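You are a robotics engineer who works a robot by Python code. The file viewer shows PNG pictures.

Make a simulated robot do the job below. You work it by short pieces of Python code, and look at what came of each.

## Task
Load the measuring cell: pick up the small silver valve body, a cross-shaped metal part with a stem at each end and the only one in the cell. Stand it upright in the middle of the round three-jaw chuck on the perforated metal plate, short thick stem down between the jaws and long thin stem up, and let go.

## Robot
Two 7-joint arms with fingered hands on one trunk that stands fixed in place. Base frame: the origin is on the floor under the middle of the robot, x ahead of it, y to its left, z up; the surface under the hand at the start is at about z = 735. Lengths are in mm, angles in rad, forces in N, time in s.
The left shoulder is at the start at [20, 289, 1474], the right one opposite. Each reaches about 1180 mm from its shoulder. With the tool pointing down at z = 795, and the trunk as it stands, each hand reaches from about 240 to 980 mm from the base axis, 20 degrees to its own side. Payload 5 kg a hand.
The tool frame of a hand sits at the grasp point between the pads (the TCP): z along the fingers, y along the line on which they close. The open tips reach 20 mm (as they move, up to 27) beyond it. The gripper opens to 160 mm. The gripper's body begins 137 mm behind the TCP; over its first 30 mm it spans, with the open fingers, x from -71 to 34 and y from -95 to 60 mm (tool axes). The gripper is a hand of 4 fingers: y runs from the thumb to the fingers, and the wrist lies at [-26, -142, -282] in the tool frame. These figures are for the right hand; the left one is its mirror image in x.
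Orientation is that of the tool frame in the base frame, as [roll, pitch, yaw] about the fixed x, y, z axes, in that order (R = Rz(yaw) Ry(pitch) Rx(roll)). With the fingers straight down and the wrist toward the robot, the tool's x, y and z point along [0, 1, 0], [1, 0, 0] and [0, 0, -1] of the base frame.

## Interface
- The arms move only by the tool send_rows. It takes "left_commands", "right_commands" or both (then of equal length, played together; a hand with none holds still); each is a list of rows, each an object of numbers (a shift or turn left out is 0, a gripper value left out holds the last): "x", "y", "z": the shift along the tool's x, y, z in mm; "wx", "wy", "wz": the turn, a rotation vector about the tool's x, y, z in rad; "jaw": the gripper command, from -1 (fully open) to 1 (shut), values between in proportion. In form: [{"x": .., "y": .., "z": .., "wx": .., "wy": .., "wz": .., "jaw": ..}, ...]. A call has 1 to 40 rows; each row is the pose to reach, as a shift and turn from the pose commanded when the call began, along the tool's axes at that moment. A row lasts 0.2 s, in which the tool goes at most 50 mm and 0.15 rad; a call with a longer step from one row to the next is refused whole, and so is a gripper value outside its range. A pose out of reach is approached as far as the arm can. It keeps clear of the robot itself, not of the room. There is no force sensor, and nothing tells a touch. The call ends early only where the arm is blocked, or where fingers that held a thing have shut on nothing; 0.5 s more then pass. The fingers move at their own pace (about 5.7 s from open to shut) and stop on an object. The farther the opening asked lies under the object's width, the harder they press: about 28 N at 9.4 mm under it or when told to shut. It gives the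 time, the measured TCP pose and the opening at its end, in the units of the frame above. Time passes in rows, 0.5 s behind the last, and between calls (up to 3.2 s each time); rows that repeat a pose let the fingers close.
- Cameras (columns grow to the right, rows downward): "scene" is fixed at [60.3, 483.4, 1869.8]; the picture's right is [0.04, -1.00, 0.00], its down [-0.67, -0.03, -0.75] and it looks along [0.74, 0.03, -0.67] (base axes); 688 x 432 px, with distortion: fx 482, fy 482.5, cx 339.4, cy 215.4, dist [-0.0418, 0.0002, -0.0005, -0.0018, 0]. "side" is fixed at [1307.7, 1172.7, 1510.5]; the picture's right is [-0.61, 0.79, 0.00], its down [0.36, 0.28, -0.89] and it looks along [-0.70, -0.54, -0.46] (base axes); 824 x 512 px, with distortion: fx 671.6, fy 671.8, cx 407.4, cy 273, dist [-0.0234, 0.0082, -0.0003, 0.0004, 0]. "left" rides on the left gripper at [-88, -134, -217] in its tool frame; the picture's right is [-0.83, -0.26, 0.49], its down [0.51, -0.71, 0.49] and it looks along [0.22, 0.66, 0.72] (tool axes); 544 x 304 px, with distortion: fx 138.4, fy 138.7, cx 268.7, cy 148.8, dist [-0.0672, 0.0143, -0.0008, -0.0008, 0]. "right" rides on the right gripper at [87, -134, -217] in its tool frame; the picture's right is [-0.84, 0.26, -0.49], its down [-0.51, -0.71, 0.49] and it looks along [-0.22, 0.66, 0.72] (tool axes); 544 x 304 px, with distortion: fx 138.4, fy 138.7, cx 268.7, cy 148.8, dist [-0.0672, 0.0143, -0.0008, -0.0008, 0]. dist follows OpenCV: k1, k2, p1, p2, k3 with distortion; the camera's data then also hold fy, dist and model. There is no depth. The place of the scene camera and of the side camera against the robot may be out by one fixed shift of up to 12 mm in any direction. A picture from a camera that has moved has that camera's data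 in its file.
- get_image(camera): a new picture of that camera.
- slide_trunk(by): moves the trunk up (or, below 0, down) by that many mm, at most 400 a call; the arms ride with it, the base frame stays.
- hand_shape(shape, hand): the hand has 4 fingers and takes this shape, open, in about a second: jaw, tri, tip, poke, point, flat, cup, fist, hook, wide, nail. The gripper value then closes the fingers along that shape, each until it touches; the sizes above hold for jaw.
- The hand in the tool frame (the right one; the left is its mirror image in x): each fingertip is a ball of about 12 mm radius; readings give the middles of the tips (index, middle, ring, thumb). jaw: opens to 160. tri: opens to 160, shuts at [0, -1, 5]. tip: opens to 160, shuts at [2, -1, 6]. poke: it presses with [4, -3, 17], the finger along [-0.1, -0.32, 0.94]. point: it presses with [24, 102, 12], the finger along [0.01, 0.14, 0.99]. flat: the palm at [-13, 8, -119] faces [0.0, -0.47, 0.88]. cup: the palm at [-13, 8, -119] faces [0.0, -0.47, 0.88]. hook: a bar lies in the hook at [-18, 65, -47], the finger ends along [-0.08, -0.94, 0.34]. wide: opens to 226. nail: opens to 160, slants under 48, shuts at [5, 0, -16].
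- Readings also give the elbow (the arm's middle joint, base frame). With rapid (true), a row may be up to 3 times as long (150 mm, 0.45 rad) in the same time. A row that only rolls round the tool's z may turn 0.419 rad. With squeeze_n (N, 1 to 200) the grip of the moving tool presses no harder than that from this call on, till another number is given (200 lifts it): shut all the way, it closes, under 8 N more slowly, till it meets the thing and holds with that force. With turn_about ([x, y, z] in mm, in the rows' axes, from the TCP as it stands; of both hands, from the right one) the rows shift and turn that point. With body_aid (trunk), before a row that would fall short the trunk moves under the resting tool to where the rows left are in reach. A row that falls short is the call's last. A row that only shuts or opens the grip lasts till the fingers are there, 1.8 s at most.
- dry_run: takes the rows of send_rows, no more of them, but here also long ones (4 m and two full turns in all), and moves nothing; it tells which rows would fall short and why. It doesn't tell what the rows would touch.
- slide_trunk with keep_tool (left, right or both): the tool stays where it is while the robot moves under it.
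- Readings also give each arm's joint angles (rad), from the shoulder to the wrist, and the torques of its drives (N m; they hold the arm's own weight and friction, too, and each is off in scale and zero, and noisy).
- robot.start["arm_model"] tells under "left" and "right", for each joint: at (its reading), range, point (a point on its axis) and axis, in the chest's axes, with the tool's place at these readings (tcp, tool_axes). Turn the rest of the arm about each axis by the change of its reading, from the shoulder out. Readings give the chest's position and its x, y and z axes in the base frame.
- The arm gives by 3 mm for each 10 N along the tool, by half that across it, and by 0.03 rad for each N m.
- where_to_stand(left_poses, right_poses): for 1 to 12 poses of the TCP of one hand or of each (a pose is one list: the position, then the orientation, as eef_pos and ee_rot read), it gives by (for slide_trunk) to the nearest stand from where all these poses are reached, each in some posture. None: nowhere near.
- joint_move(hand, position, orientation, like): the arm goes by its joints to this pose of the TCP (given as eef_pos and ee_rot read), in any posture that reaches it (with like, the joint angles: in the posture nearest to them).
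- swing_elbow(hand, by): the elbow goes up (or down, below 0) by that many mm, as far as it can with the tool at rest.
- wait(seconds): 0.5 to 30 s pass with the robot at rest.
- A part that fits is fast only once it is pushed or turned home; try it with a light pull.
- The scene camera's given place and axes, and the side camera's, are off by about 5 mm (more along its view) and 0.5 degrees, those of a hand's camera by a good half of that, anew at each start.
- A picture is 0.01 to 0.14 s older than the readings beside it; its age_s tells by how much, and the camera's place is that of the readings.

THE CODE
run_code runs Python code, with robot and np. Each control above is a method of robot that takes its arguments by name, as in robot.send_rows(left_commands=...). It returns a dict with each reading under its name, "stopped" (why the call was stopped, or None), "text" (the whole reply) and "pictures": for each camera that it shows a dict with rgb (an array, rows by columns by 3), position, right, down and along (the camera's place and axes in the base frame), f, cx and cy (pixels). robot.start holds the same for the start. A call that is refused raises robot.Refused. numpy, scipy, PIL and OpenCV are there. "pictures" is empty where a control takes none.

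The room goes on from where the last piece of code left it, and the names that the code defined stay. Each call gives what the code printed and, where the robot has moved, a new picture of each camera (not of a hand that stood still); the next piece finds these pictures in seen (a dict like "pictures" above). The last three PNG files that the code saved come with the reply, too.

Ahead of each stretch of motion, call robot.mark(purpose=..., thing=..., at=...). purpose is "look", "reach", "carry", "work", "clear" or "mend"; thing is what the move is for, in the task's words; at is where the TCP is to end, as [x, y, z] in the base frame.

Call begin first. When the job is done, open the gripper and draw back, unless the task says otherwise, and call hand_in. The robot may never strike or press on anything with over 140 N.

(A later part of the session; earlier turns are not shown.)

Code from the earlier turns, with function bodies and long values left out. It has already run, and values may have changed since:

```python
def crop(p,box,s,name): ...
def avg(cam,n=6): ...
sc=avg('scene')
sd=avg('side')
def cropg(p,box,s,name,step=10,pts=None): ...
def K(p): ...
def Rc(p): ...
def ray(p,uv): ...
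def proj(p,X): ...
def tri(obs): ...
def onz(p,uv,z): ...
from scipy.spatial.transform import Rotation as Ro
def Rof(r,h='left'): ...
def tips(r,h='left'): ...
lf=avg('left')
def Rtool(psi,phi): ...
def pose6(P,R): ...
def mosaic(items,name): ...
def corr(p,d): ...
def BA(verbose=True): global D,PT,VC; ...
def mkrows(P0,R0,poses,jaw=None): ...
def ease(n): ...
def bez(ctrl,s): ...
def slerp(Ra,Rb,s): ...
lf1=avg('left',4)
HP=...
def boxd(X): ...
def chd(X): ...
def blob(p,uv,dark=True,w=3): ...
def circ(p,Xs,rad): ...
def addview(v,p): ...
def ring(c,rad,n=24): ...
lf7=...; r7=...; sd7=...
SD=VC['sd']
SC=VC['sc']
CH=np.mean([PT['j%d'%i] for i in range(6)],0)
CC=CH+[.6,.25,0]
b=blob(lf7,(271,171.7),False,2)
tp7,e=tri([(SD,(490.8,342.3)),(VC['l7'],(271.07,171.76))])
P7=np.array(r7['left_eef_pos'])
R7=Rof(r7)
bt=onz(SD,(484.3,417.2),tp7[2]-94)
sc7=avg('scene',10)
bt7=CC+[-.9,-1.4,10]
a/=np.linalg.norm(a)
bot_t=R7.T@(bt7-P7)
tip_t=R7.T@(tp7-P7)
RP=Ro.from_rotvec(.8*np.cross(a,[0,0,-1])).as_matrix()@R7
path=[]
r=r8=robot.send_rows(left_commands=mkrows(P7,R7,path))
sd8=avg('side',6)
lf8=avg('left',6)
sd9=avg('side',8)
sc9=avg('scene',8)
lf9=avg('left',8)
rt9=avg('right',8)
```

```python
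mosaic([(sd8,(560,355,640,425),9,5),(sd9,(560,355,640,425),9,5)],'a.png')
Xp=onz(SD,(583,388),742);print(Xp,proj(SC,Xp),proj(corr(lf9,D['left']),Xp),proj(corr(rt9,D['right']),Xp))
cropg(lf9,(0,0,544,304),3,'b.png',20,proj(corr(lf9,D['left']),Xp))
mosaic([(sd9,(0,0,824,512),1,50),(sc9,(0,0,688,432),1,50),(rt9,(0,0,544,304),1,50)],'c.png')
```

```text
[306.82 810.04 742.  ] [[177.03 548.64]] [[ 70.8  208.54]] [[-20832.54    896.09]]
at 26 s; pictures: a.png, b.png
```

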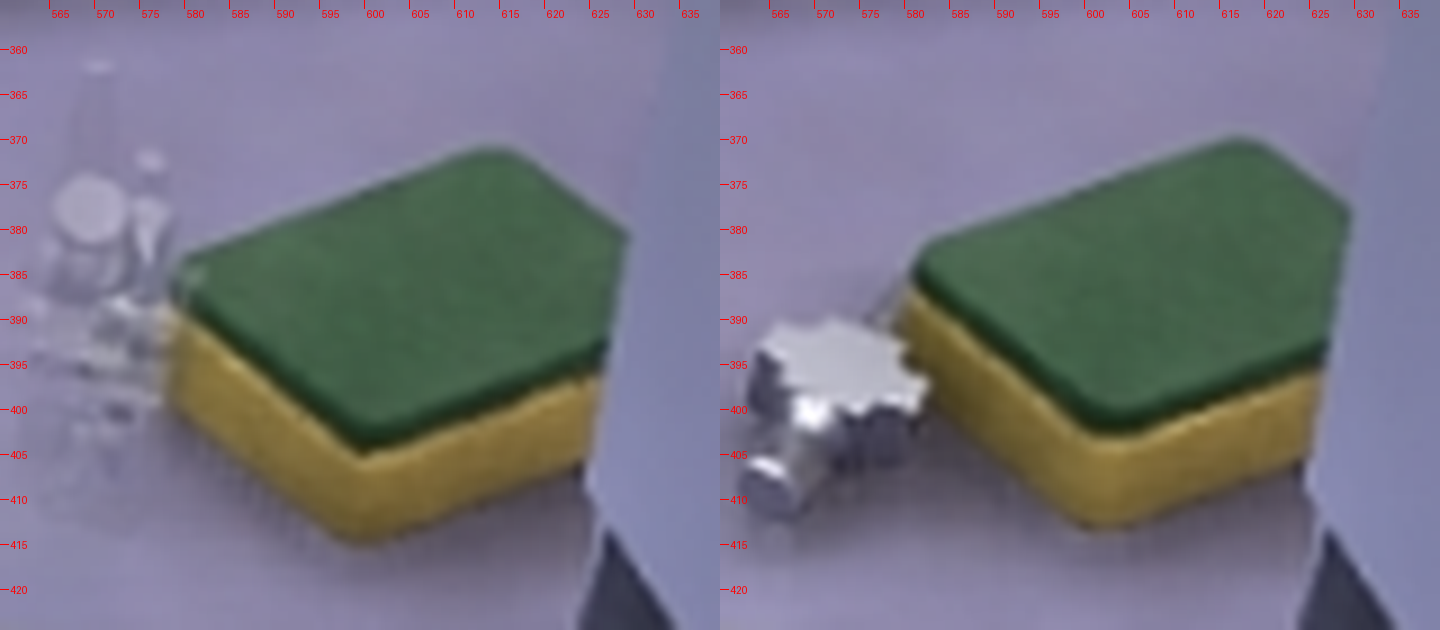

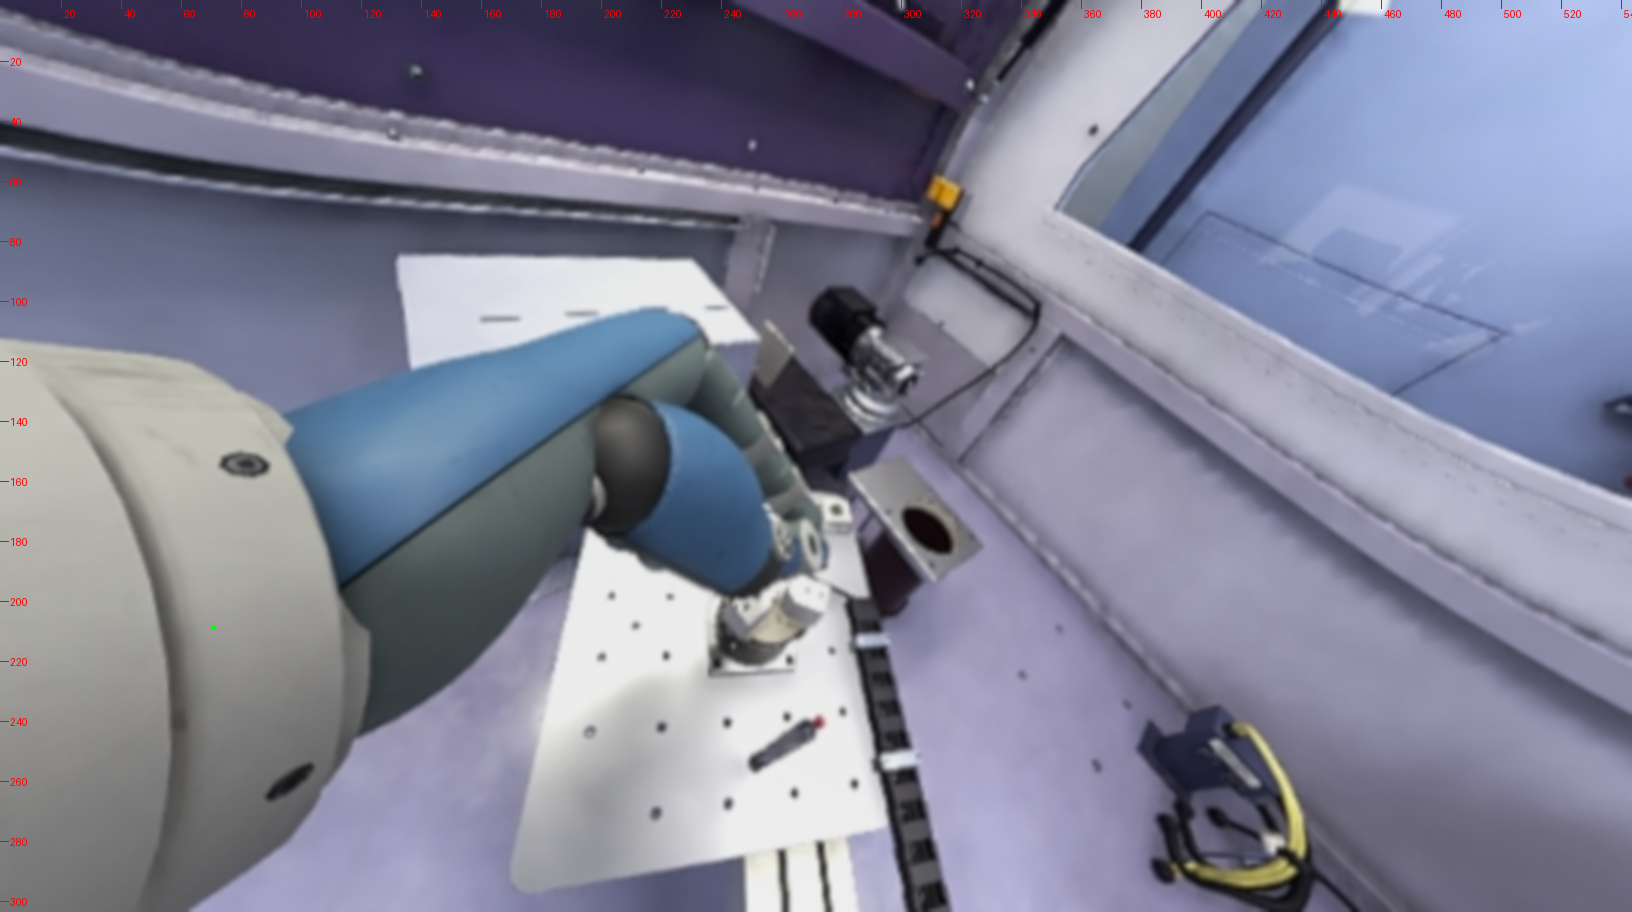

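```python
sd10=avg('side',10)
mosaic([(sd9,(552,372,602,418),15,5),(sd10,(552,372,602,418),15,5)],'a.png')
mosaic([(lf,(255,262,300,304),14,5),(lf1,(228,272,273,304),14,5)],'b.png')
mosaic([(sd10,(480,280,680,450),4,20),(lf,(180,190,380,304),4,20)],'c.png')
```

```text
at 26 s; pictures: a.png, b.png, c.png
```

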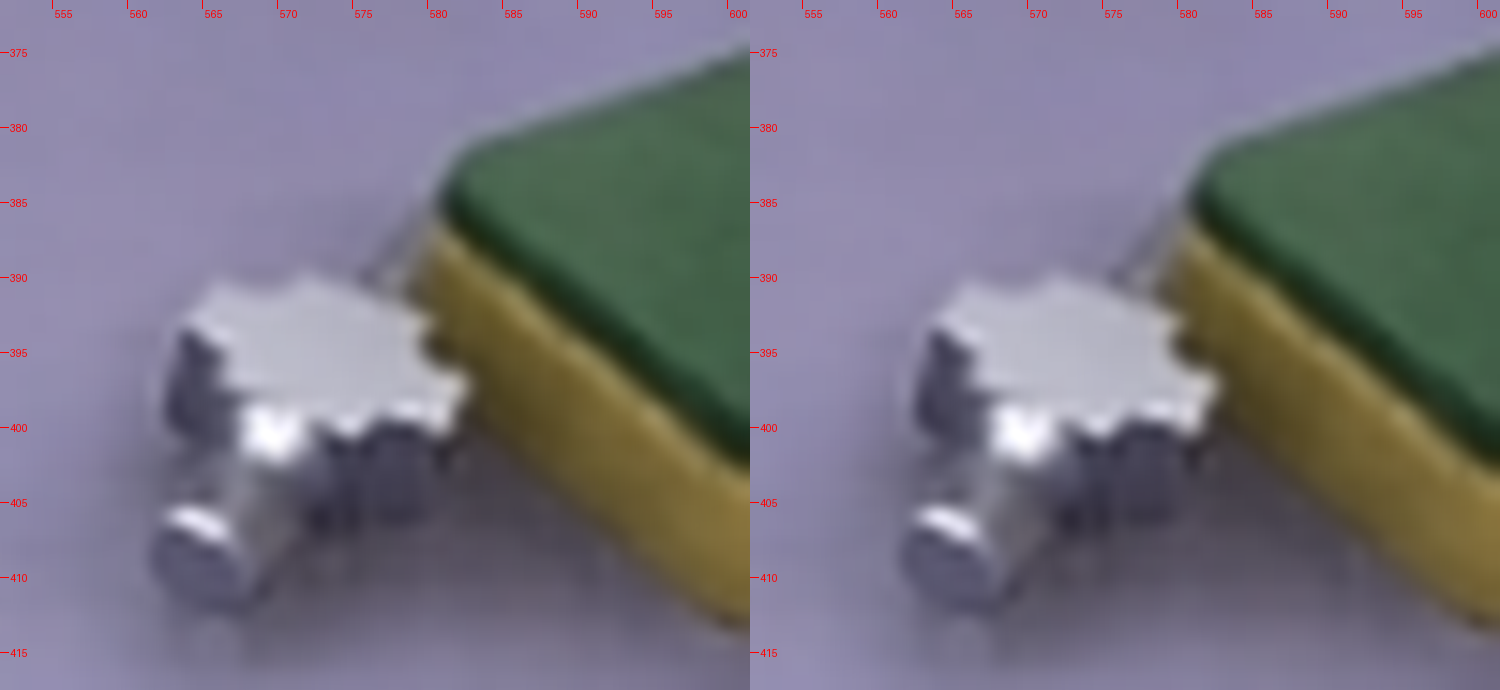

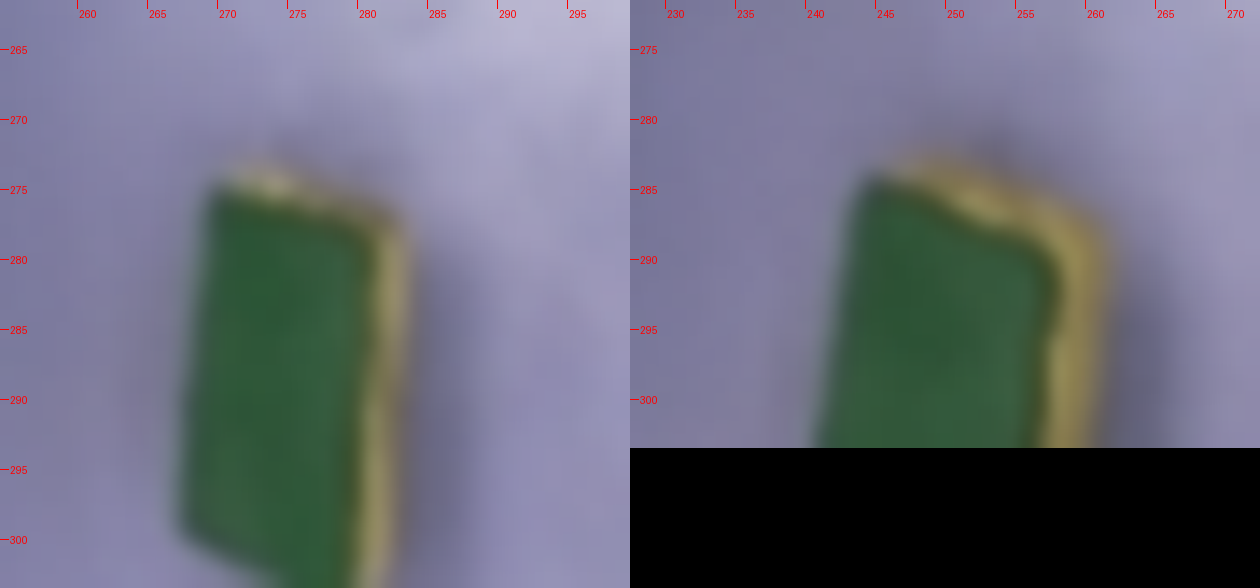

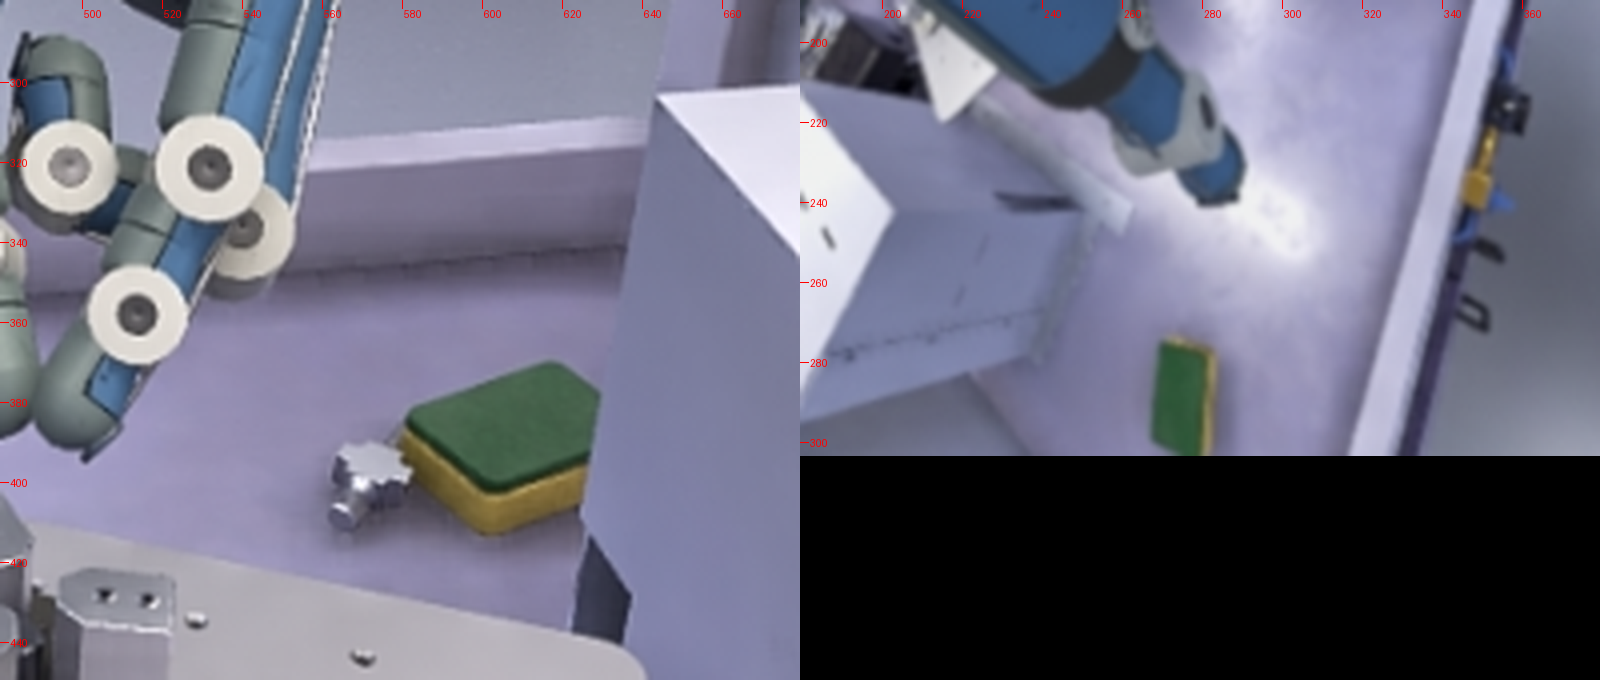

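```python
L0=VC['lf'];L1=corr(lf1,D['left'])
print(tri([(SD,(600,403)),(L0,(269.3,274.8)),(L1,(243.8,284))]))
print(tri([(SD,(578.5,384)),(L0,(281,278.3)),(L1,(257.8,290))]))
print('sponge before',[onz(L0,uv,762).round() for uv in [(269.3,274.8),(281,278.3),(267,299.7)]],[onz(SD,uv,762).round() for uv in [(600,403.5),(577.8,384),(615,370),(630,380.5)]])
print('sponge now',[onz(SD,uv,762).round() for uv in [(602.5,401.5),(580.5,382.7),(618,369)]])
for n,uv,z in [('armL1',(563.6,393),750.5),('armL2',(566.5,390.2),750.5),('armR1',(581,400),750.5),('armR2',(583,397),750.5),('foot',(564.8,408.7),742.7),('thin',(578,389.5),742.7),('sill foot',(560,347.5),735),('sill foot',(635,341),735),('sill foot',(490,353.5),735)]:
    print(n,onz(SD,uv,z))
f=onz(SD,(560,347.5),735)
for z in (780,790,800,810): print(z,proj(SD,[f[0],f[1],z]))
print('sill via left',[onz(L0,uv,795).round() for uv in [(346,195),(318,300),(329,300)]])
print('box base',[onz(L0,uv,737).round() for uv in [(262.5,241),(260,248),(251,243),(238,281)]])
print('post',onz(SD,(645,309),795))
```

```text
(array([337.34, 858.01, 750.11]), [2.5, 2.8, 1.2])
(array([310.05, 802.24, 749.83]), [0.7, 1.3, 0.7])
sponge before [array([335., 853., 762.]), array([310., 797., 762.]), array([253., 891., 762.])] [array([357., 862., 762.]), array([327., 807., 762.]), array([245., 844., 762.]), array([260., 879., 762.])]
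sponge now [array([349., 863., 762.]), array([321., 809., 762.]), array([238., 848., 762.])]
armL1 [353.08 791.98 750.5 ]
armL2 [342.24 792.55 750.5 ]
armR1 [353.1  826.08 750.5 ]
armR2 [342.85 825.3  750.5 ]
foot [383.68 809.95 742.7 ]
thin [317.55 804.86 742.7 ]
sill foot [198.23 710.95 735.  ]
sill foot [ 81.87 825.93 735.  ]
sill foot [303.55 606.77 735.  ]
780 [[562.2  328.95]]
790 [[562.69 324.75]]
800 [[563.19 320.53]]
810 [[563.7  316.27]]
sill via left [array([514., 364., 795.]), array([218., 653., 795.]), array([211., 613., 795.])]
box base [array([486., 865., 737.]), array([458., 889., 737.]), array([498., 941., 737.]), array([ 349., 1062.,  737.])]
post [ 45.5  824.47 795.  ]
at 26 s; pictures: none, as the robot has not moved
```

```python
robot.mark(purpose='mend',thing='small silver valve body',at=[363,804,740])
def cur(r): return np.array(r['left_eef_pos']),Rof(r)
P0,R0=cur(r8)
W1=np.array([765,865,1135.])
r=robot.send_rows(left_commands=mkrows(P0,R0,[(P0+(W1-P0)*s,R0) for s in ease(4)])); print(r['stopped'])
r=robot.hand_shape(shape='nail',hand='left'); print(r['text'][:330])
P0,R0=cur(r)
W2=np.array([620,785,1120.]); R2=Rtool(22,52)
rows=mkrows(P0,R0,[(P0+(W2-P0)*s,slerp(R0,R2,s)) for s in ease(22)],0.66)
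print(robot.dry_run(left_commands=rows)['text'])
r=r11=robot.send_rows(left_commands=rows); print(r['stopped'],r['text'][:420])
sd11=avg('side',6); lf11=avg('left',6); T11=tips(r11)
c=proj(SD,r11['left_eef_pos'])[0].astype(int)
cropg(sd11,(c[0]-70,c[1]-90,c[0]+70,c[1]+25),9,'a.png',10,proj(SD,np.vstack([T11,r11['left_eef_pos']])))
```

```text
None
time_s: 28.0
left_eef_pos: [764.1, 865.5, 1133.9]
left_ee_rot: [-3.096, 0.841, -2.676]
left_opening: 144.8
left_shape: nail
left_fingertips: [[-0.5, 88.9, 3.8], [16.2, -5.3, -74.1], [45.1, -10.6, -86.7], [0.4, -89.4, 4.5]]
left_joint angles: [2.135, 0.012, -0.892, 1.478, -0.061, -0.124, 2.073]
left_joint torques: [41.62, -15.19,
every row is in reach
left fingertips at the last pose, as now bent (base frame): [[588.0, 868.0, 1117.0], [568.0, 756.0, 1169.0], [541.0, 740.0, 1161.0], [656.0, 701.0, 1117.0]]
None time_s: 32.9
left_eef_pos: [620.0, 784.3, 1120.6]
left_ee_rot: [3.14, 0.664, -2.759]
left_opening: 28.3
left_shape: nail
left_fingertips: [[-5.0, 26.7, -13.4], [15.7, -6.2, -73.0], [45.1, -10.6, -86.7], [-2.4, -27.4, -17.7]]
left_joint angles: [2.349, -0.12, -0.859, 1.929, -0.126, -0.009, 1.911]
left_joint torques: [34.44, -13.97, -15.1, -15.27, 0.06, 1.98, -0.11]
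left_elbow: [351.1, 263.0, 1571.4]
right_eef_pos: [59
at 33 s; pictures: scene, left, side, a.png
```

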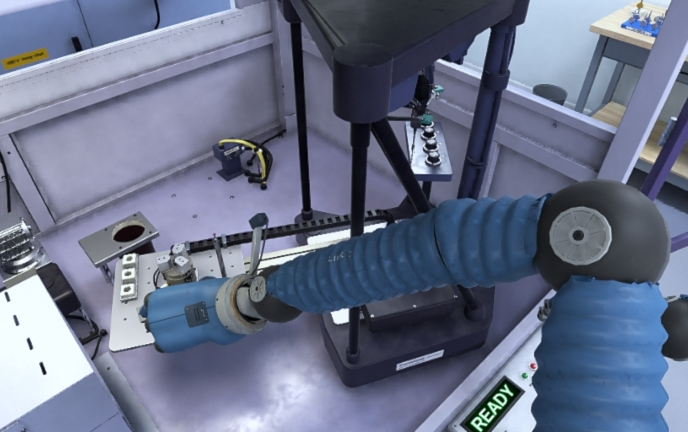

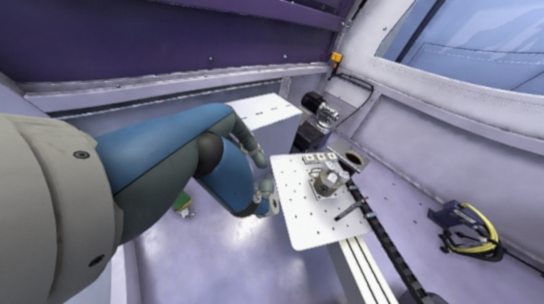

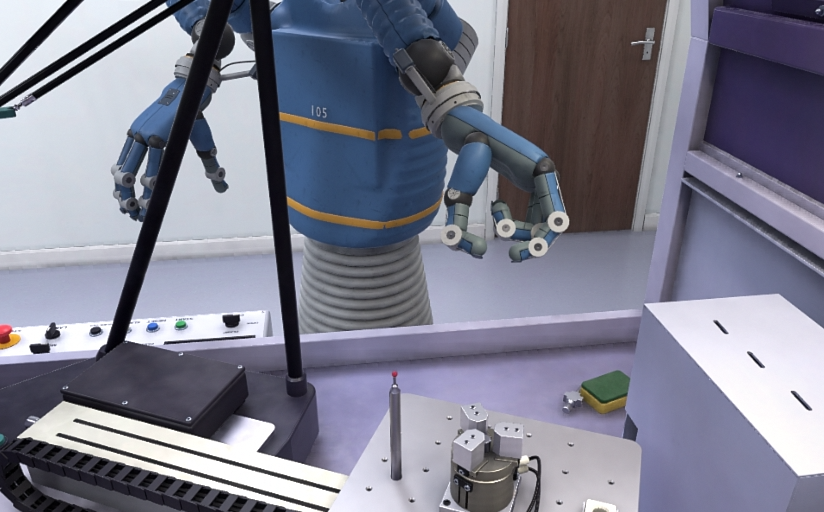

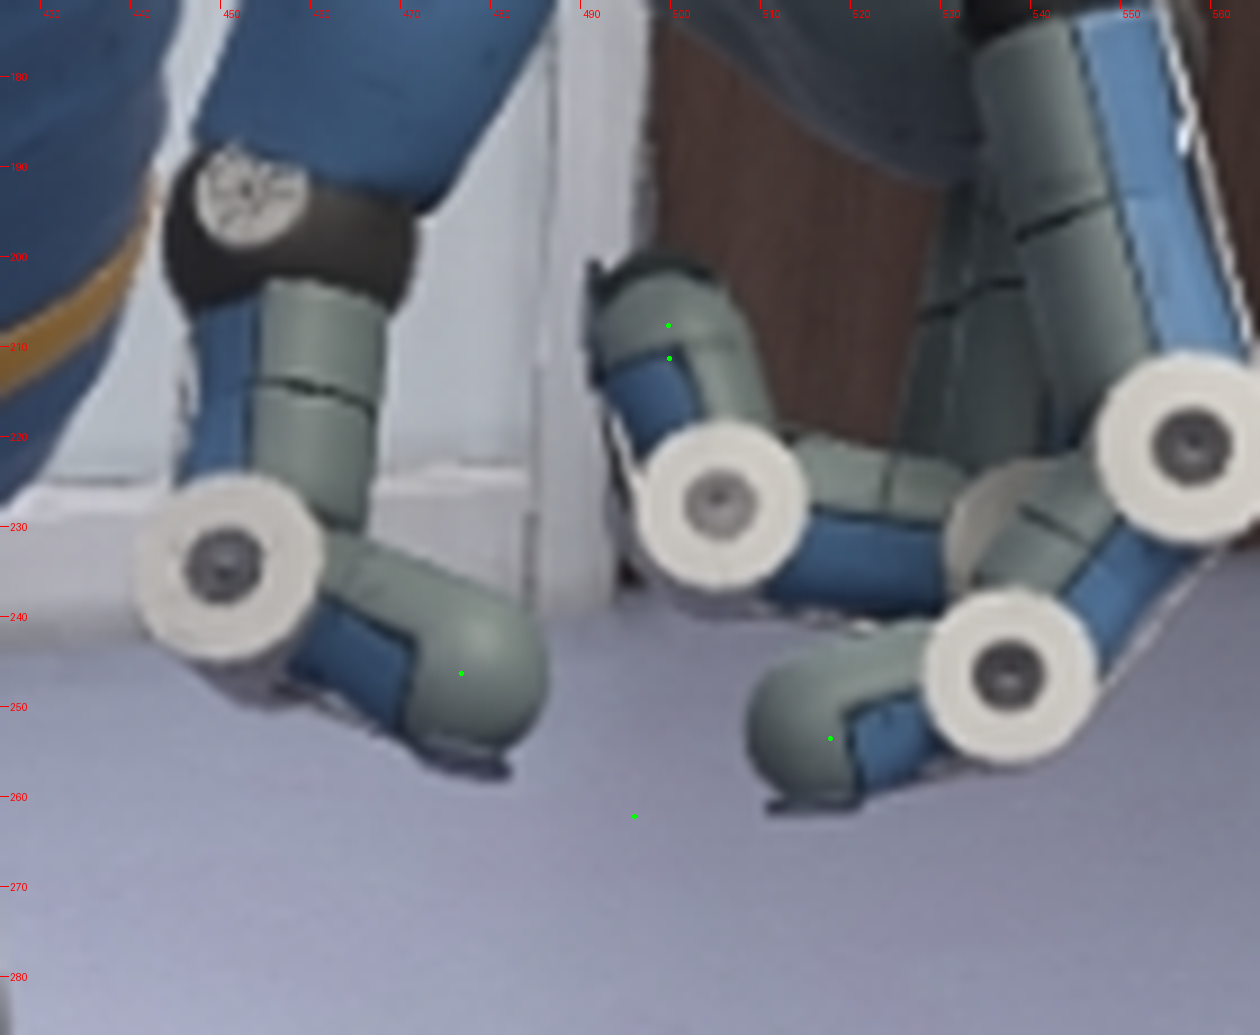

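```python
L11=corr(lf11,D['left']); print(tri([(SD,(573,395)),(L11,(186,212))]))
P0,R0=cur(r11)
RD=Rtool(1,90); H1=np.array([366,804,800.])
path=[(bez([P0,[480,785,1090],[375,800,960],H1],s),slerp(R0,RD,min(1,s*1.15))) for s in ease(20)]
rows=mkrows(P0,R0,path)
dr=robot.dry_run(left_commands=rows)['text'];print(dr)
cl=np.array([boxd(P+HP@R.T).min().round() for P,R in path]);print(cl)
if dr.startswith('every') and cl.min()>35:
    r=r12=robot.send_rows(left_commands=rows); print(r['stopped'],r['text'][:420])
    sd12=avg('side',6); lf12=avg('left',8); T12=tips(r12); L12=corr(lf12,D['left'])
    cropg(sd12,(520,330,640,430),9,'a.png',10,proj(SD,T12))
    cropg(lf12,(200,140,310,240),10,'b.png',10,proj(L12,T12[[0,3]]))
```

```text
(array([335.15, 802.42, 739.16]), [1.1, 1.1])
every row is in reach
left fingertips at the last pose, as now bent (base frame): [[370.0, 829.0, 814.0], [350.0, 796.0, 873.0], [321.0, 791.0, 887.0], [369.0, 774.0, 817.0]]
[113. 107.  97.  86.  74.  65.  63.  70.  81.  92. 102. 110. 116. 120.
 123. 125. 127. 128. 128. 128.]
None time_s: 37.9
left_eef_pos: [365.4, 801.3, 797.9]
left_ee_rot: [-3.138, -0.001, -3.121]
left_opening: 28.3
left_shape: nail
left_fingertips: [[-5.0, 26.7, -13.4], [15.7, -6.2, -73.0], [45.1, -10.6, -86.7], [-2.4, -27.4, -17.7]]
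left_joint angles: [1.908, 0.188, -0.843, 2.018, -0.435, 0.319, 1.63]
left_joint torques: [30.0, -8.92, -16.26, -4.53, 1.37, -0.26, -0.03]
left_elbow: [437.1, 400.1, 1395.6]
right_eef_pos: [596
at 38 s; pictures: scene, left, side, a.png, b.png
```

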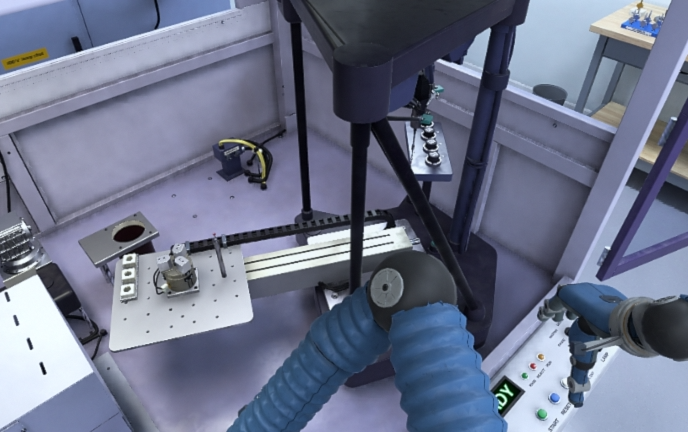

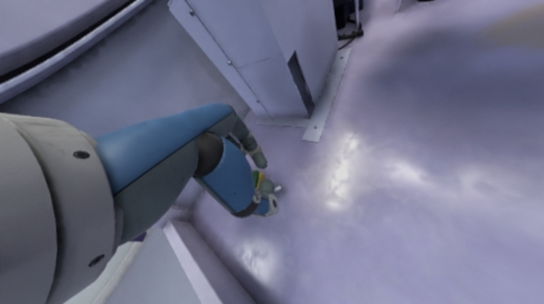

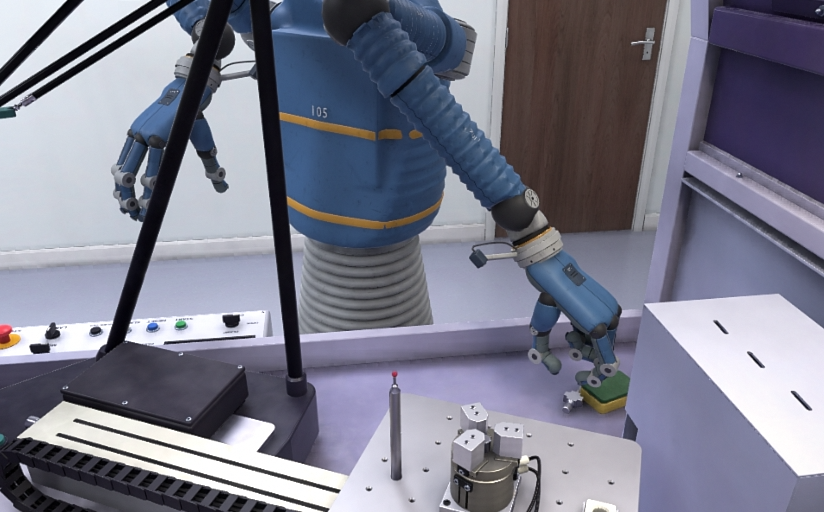

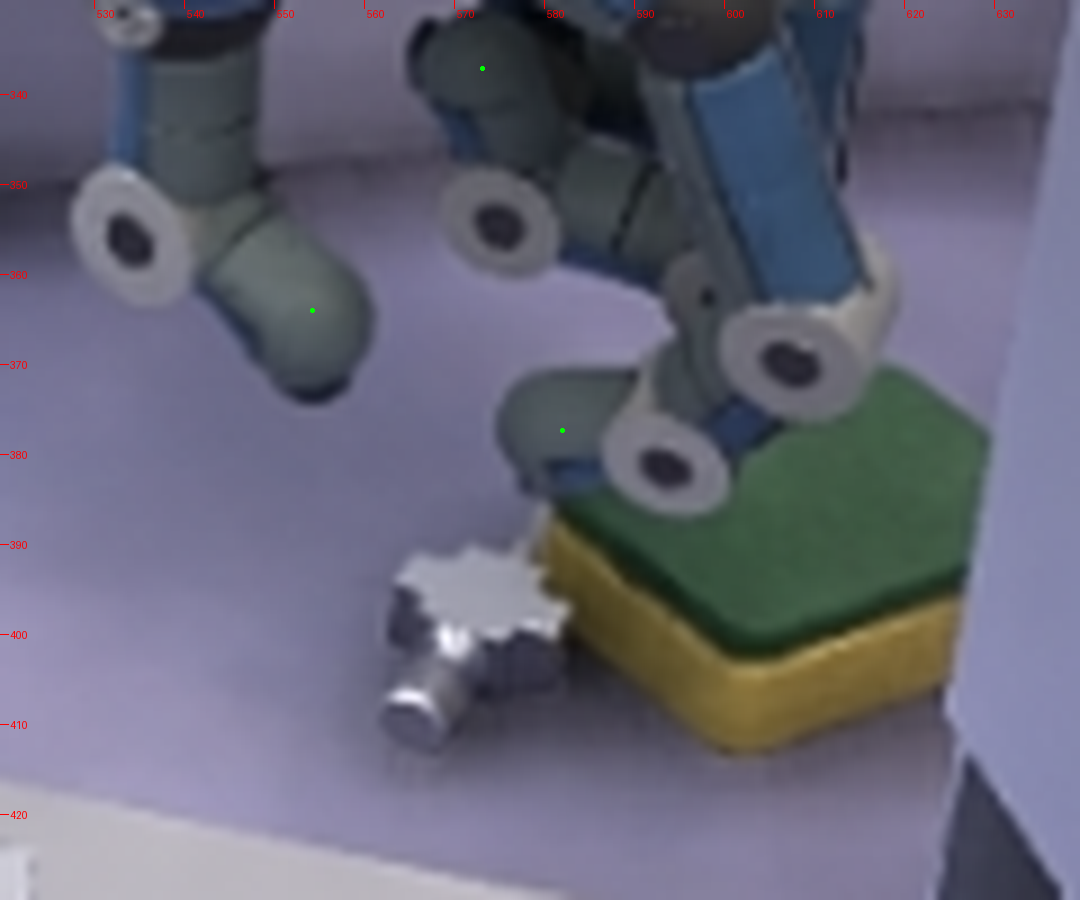

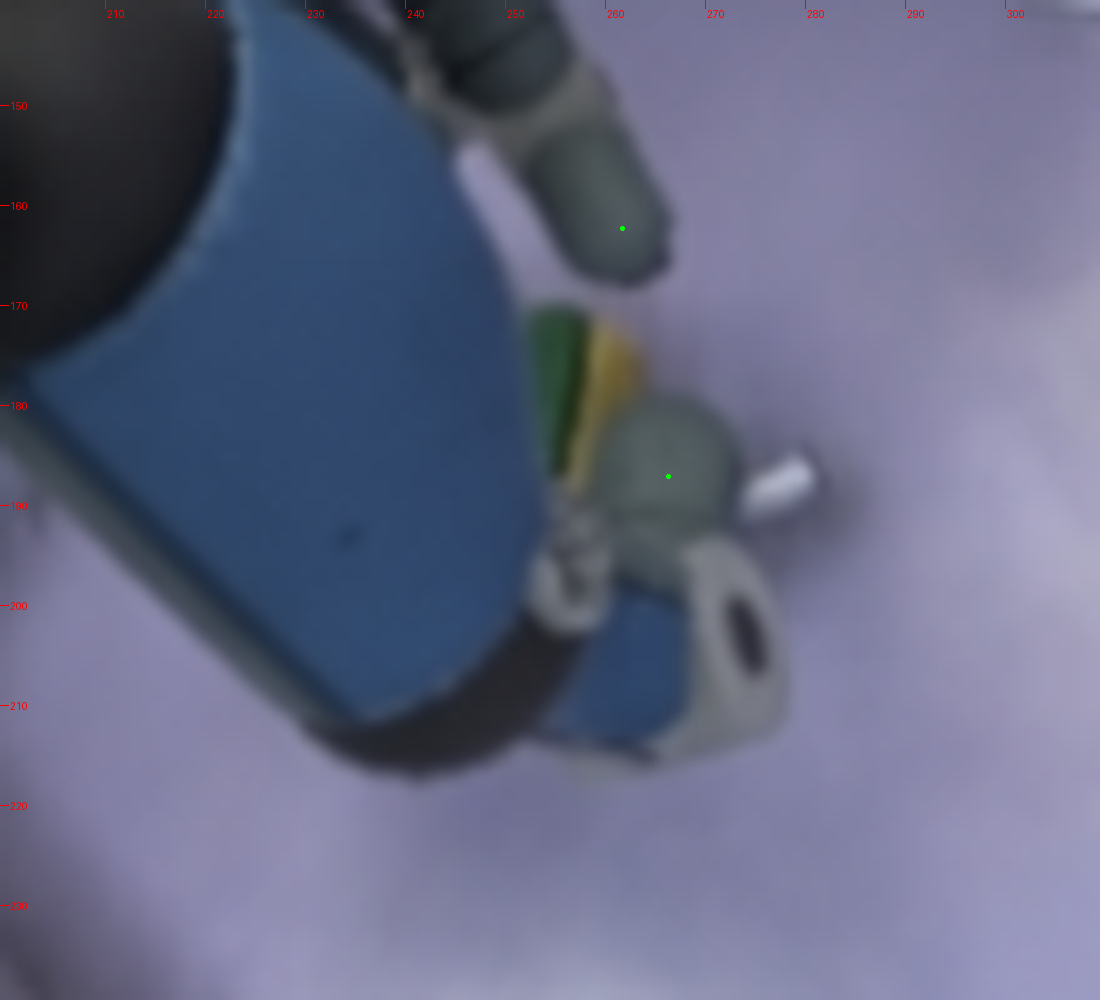

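```python
cropg((255*(lf12['rgb']/255.)**.7).astype(np.uint8),(262,175,292,200),30,'a.png',5)
for uv in [(280,187),(280.8,188.3),(280.5,187.5)]: print(tri([(SD,(564.8,408.7)),(L12,uv)]))
mosaic([(lf12,(290,40,360,150),8,10),(sc,(85,340,150,432),9,10)],'b.png')
cropg(lf11,(165,190,205,228),20,'c.png',5)
```

```text
(array([363.43, 803.49, 727.62]), [1.7, 1.7])
(array([362.45, 801.94, 725.39]), [0.3, 0.3])
(array([363.34, 802.84, 726.79]), [0.9, 0.9])
at 38 s; pictures: a.png, b.png, c.png
```

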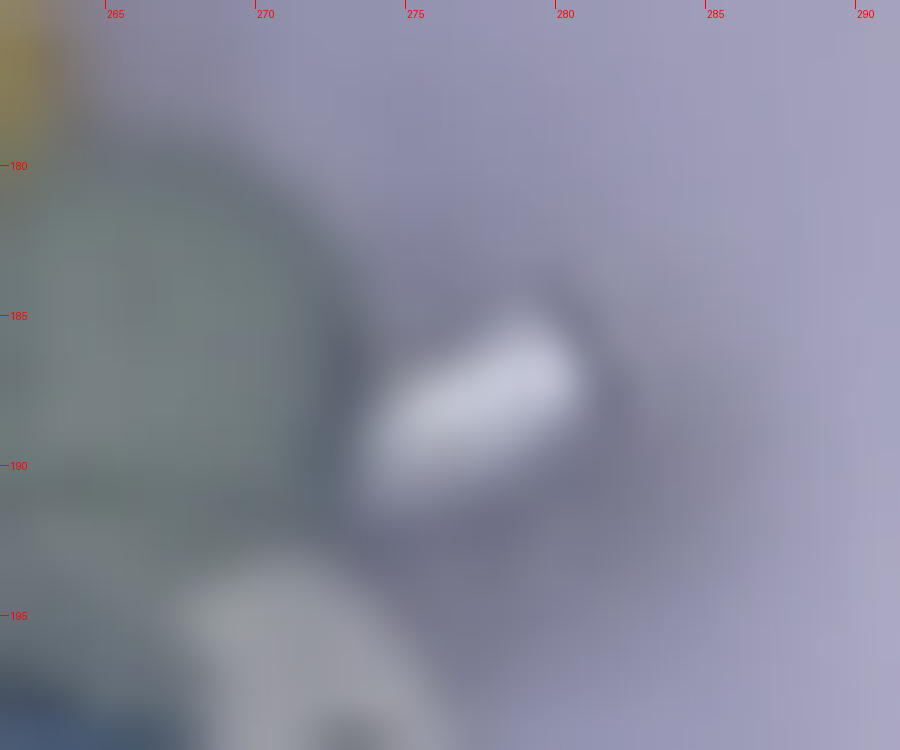

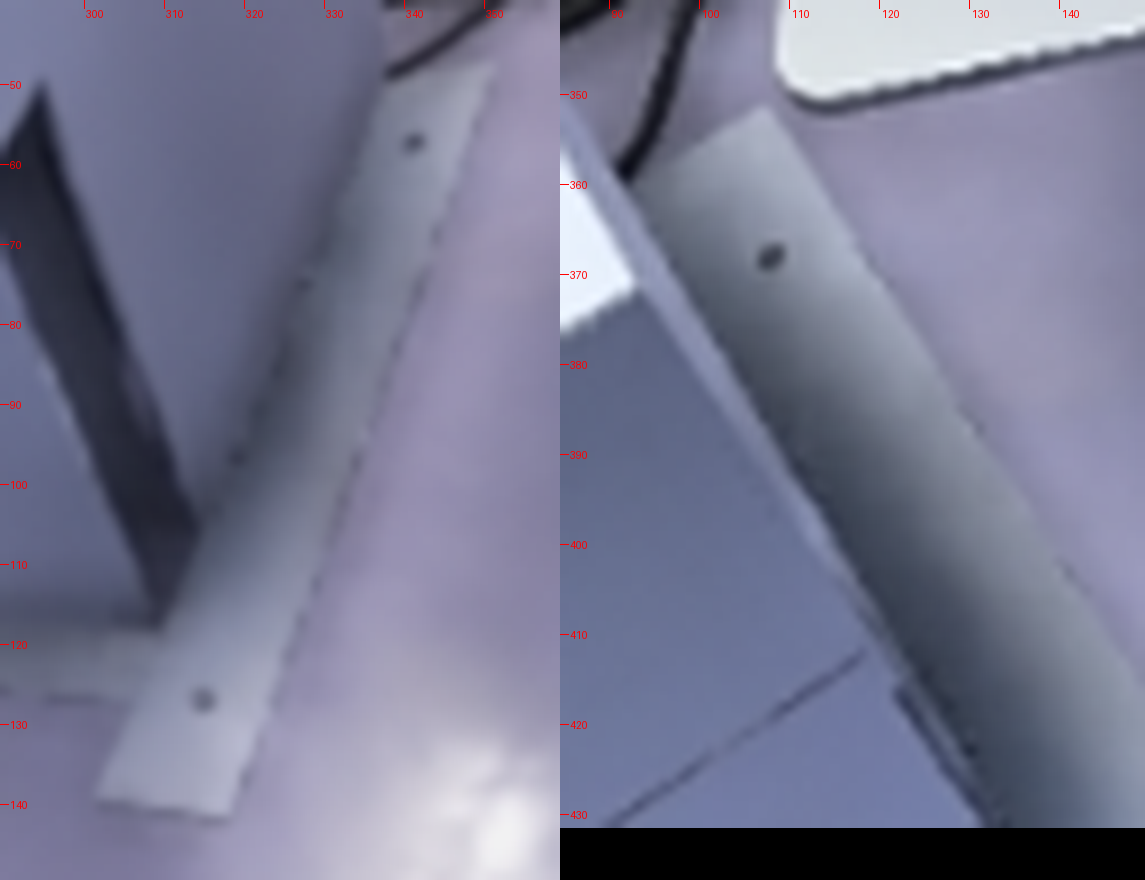

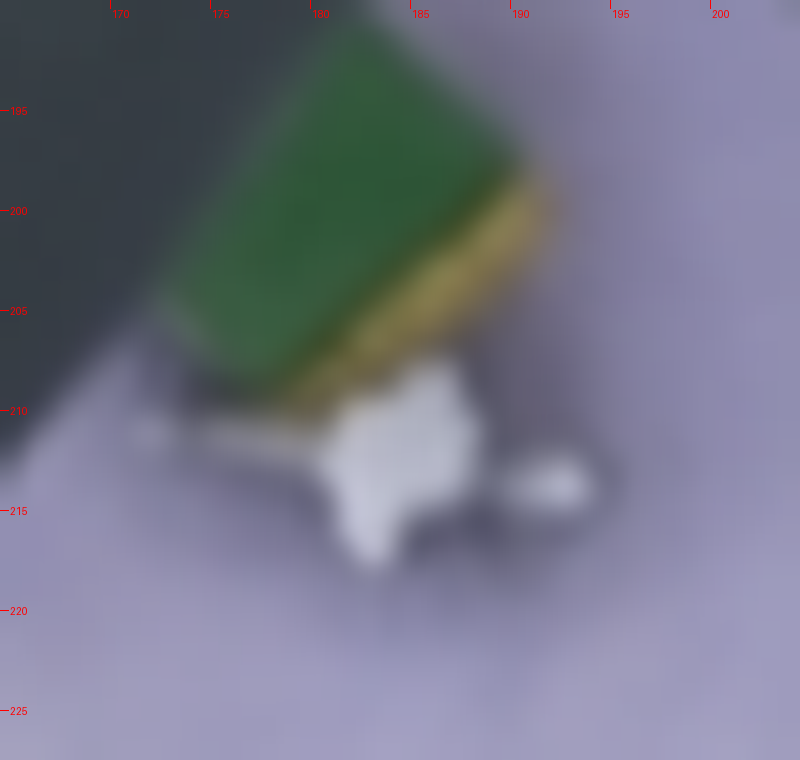

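```python
print('rail screw',tri([(SC,(107.9,368.1)),(L12,(341.3,57.3))]))
print('rail corner',tri([(SC,(107.3,351.2)),(L12,(351.5,47))]))
print('rail corner near',tri([(L0,(262.7,241.3)),(L12,(318.3,141.8))]),tri([(L0,(260.2,248.3)),(L12,(301.3,139.3))]))
print('face centre',tri([(SD,(573.3,395.1)),(L11,(184.7,212.6))]))
print('foot',tri([(SD,(564.8,408.7)),(L11,(193.7,214.6)),(L12,(281,187.8))]))
print('floor holes',tri([(SC,(194.8,216.5)),(corr(lf9,D['left']),(365,254.5))]),tri([(SC,(173.5,196)),(corr(lf9,D['left']),(352.7,209))]))
def partpts(c,ax,n):
    # c: middle of the arms; ax: toward the thick stem; n: normal of the flat face
    w=np.cross(n,ax);o=[]
    for s in (1,-1):
        for a_,b_ in [(-13,8),(-6,8),(-6,16.6),(6,16.6),(6,8),(13,8)]:
            o+=[c+a_*ax+s*b_*w+7.7*n]
    t=np.linspace(0,6.283,12,endpoint=False)
    for a_,rr in [(38.5,7),(-55.3,3)]: o+=[c+a_*ax+rr*(np.cos(q)*w+np.sin(q)*n) for q in t]
    return np.array(o)
c0=onz(SD,(573.3,395.1),735)-[0,0,7.7]; ax0=np.array([np.cos(.02),np.sin(.02),0]);print(c0)
pp=partpts(c0,ax0,np.array([0,0,1.]))
mosaic([(sd10,(555,375,592,418),14,5,proj(SD,pp)),(lf11,(168,195,200,228),16,5,proj(L11,pp)),(lf12,(260,172,290,205),16,5,proj(L12,pp))],'a.png')
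```

```text
rail screw (array([ 703.15, 1111.5 ,  726.69]), [1.7, 1.7])
rail corner (array([ 755.07, 1134.88,  723.72]), [1.7, 1.7])
rail corner near (array([493.41, 899.29, 675.83]), [0.3, 0.3]) (array([456.25, 888.35, 737.11]), [0.1, 0.1])
face centre (array([328.98, 800.61, 734.23]), [1.2, 1.2])
foot (array([364.1 , 802.08, 726.26]), [0.3, 1.1, 0.8])
floor holes (array([ 556.08,  682.49, 1468.14]), [43.3, 43.3]) (array([1394.42, 1136.91,  744.63]), [1.6, 1.6])
[328.57 801.48 727.3 ]
at 38 s; pictures: a.png
```

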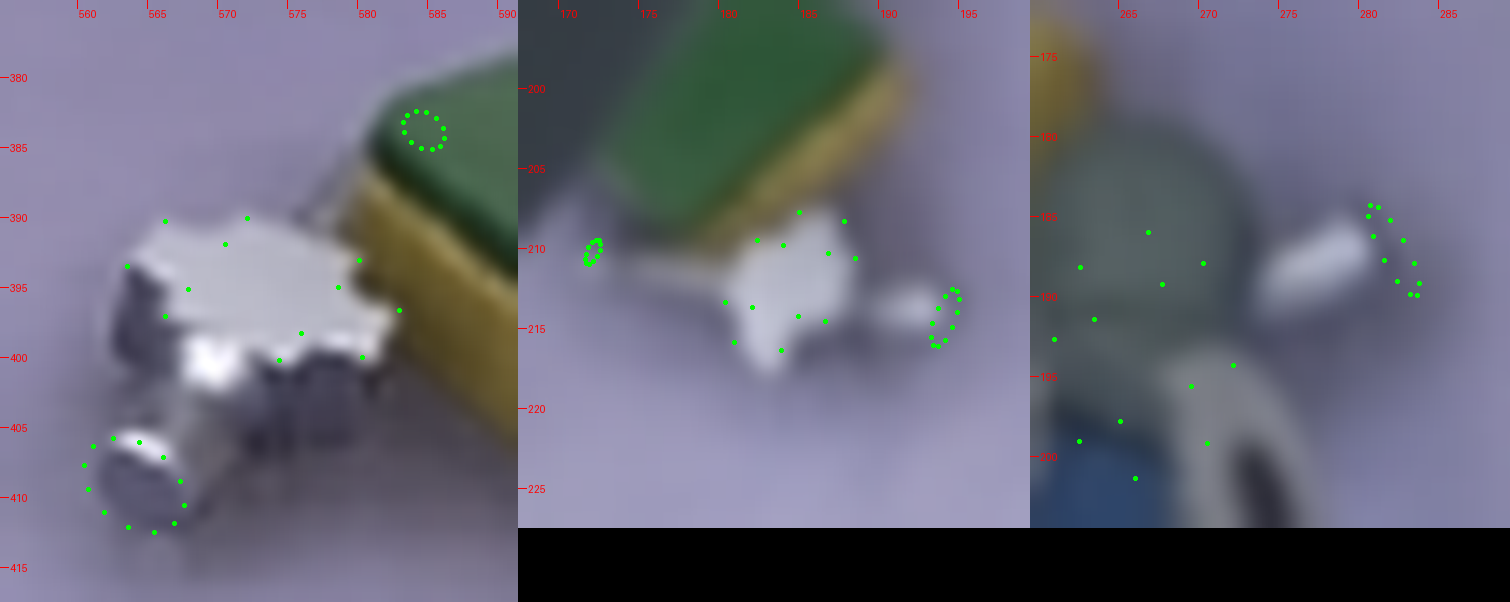

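```python
P0,R0=cur(r12)
RD=Rtool(1.5,90); pn=np.array([-3.7,-.35,0])
G1=np.array([355,801.8,719.5])-RD@pn
robot.mark(purpose='mend',thing='small silver valve body',at=G1.tolist())
path=[(bez([P0,G1+[0,0,45],G1+[0,0,20],G1],s),slerp(R0,RD,s)) for s in ease(9)]
r=r13=robot.send_rows(left_commands=mkrows(P0,R0,path),squeeze_n=5); print(r['stopped'],r['text'][:420],G1)
sd13=avg('side',6); lf13=avg('left',8); T13=tips(r13); L13=corr(lf13,D['left'])
cropg(sd13,(520,370,620,435),12,'a.png',10,proj(SD,T13))
c0=np.array([328,801,726.5]);pp=partpts(c0,ax0,np.array([0,0,1.]))
g=(255*(lf13['rgb']/255.)**.7).astype(np.uint8)
mosaic([(g,(240,150,290,205),14,5),(g,(240,150,290,205),14,5,proj(L13,np.vstack([pp,T13[[0,3]]])))],'b.png')
```

```text
None time_s: 40.1
left_eef_pos: [349.6, 802.6, 720.8]
left_ee_rot: [-3.138, 0.0, -3.121]
left_opening: 28.3
left_shape: nail
left_fingertips: [[-5.0, 26.7, -13.4], [15.7, -6.2, -73.0], [45.1, -10.6, -86.7], [-2.4, -27.4, -17.7]]
left_joint angles: [1.712, 0.206, -0.789, 1.943, -0.333, 0.398, 1.653]
left_joint torques: [29.74, -6.06, -17.06, -1.6, 1.79, -0.06, 0.08]
left_elbow: [453.6, 408.5, 1309.6]
right_eef_pos: [596.3, [351.29 802.05 719.5 ]
at 40 s; pictures: scene, left, side, a.png, b.png
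```

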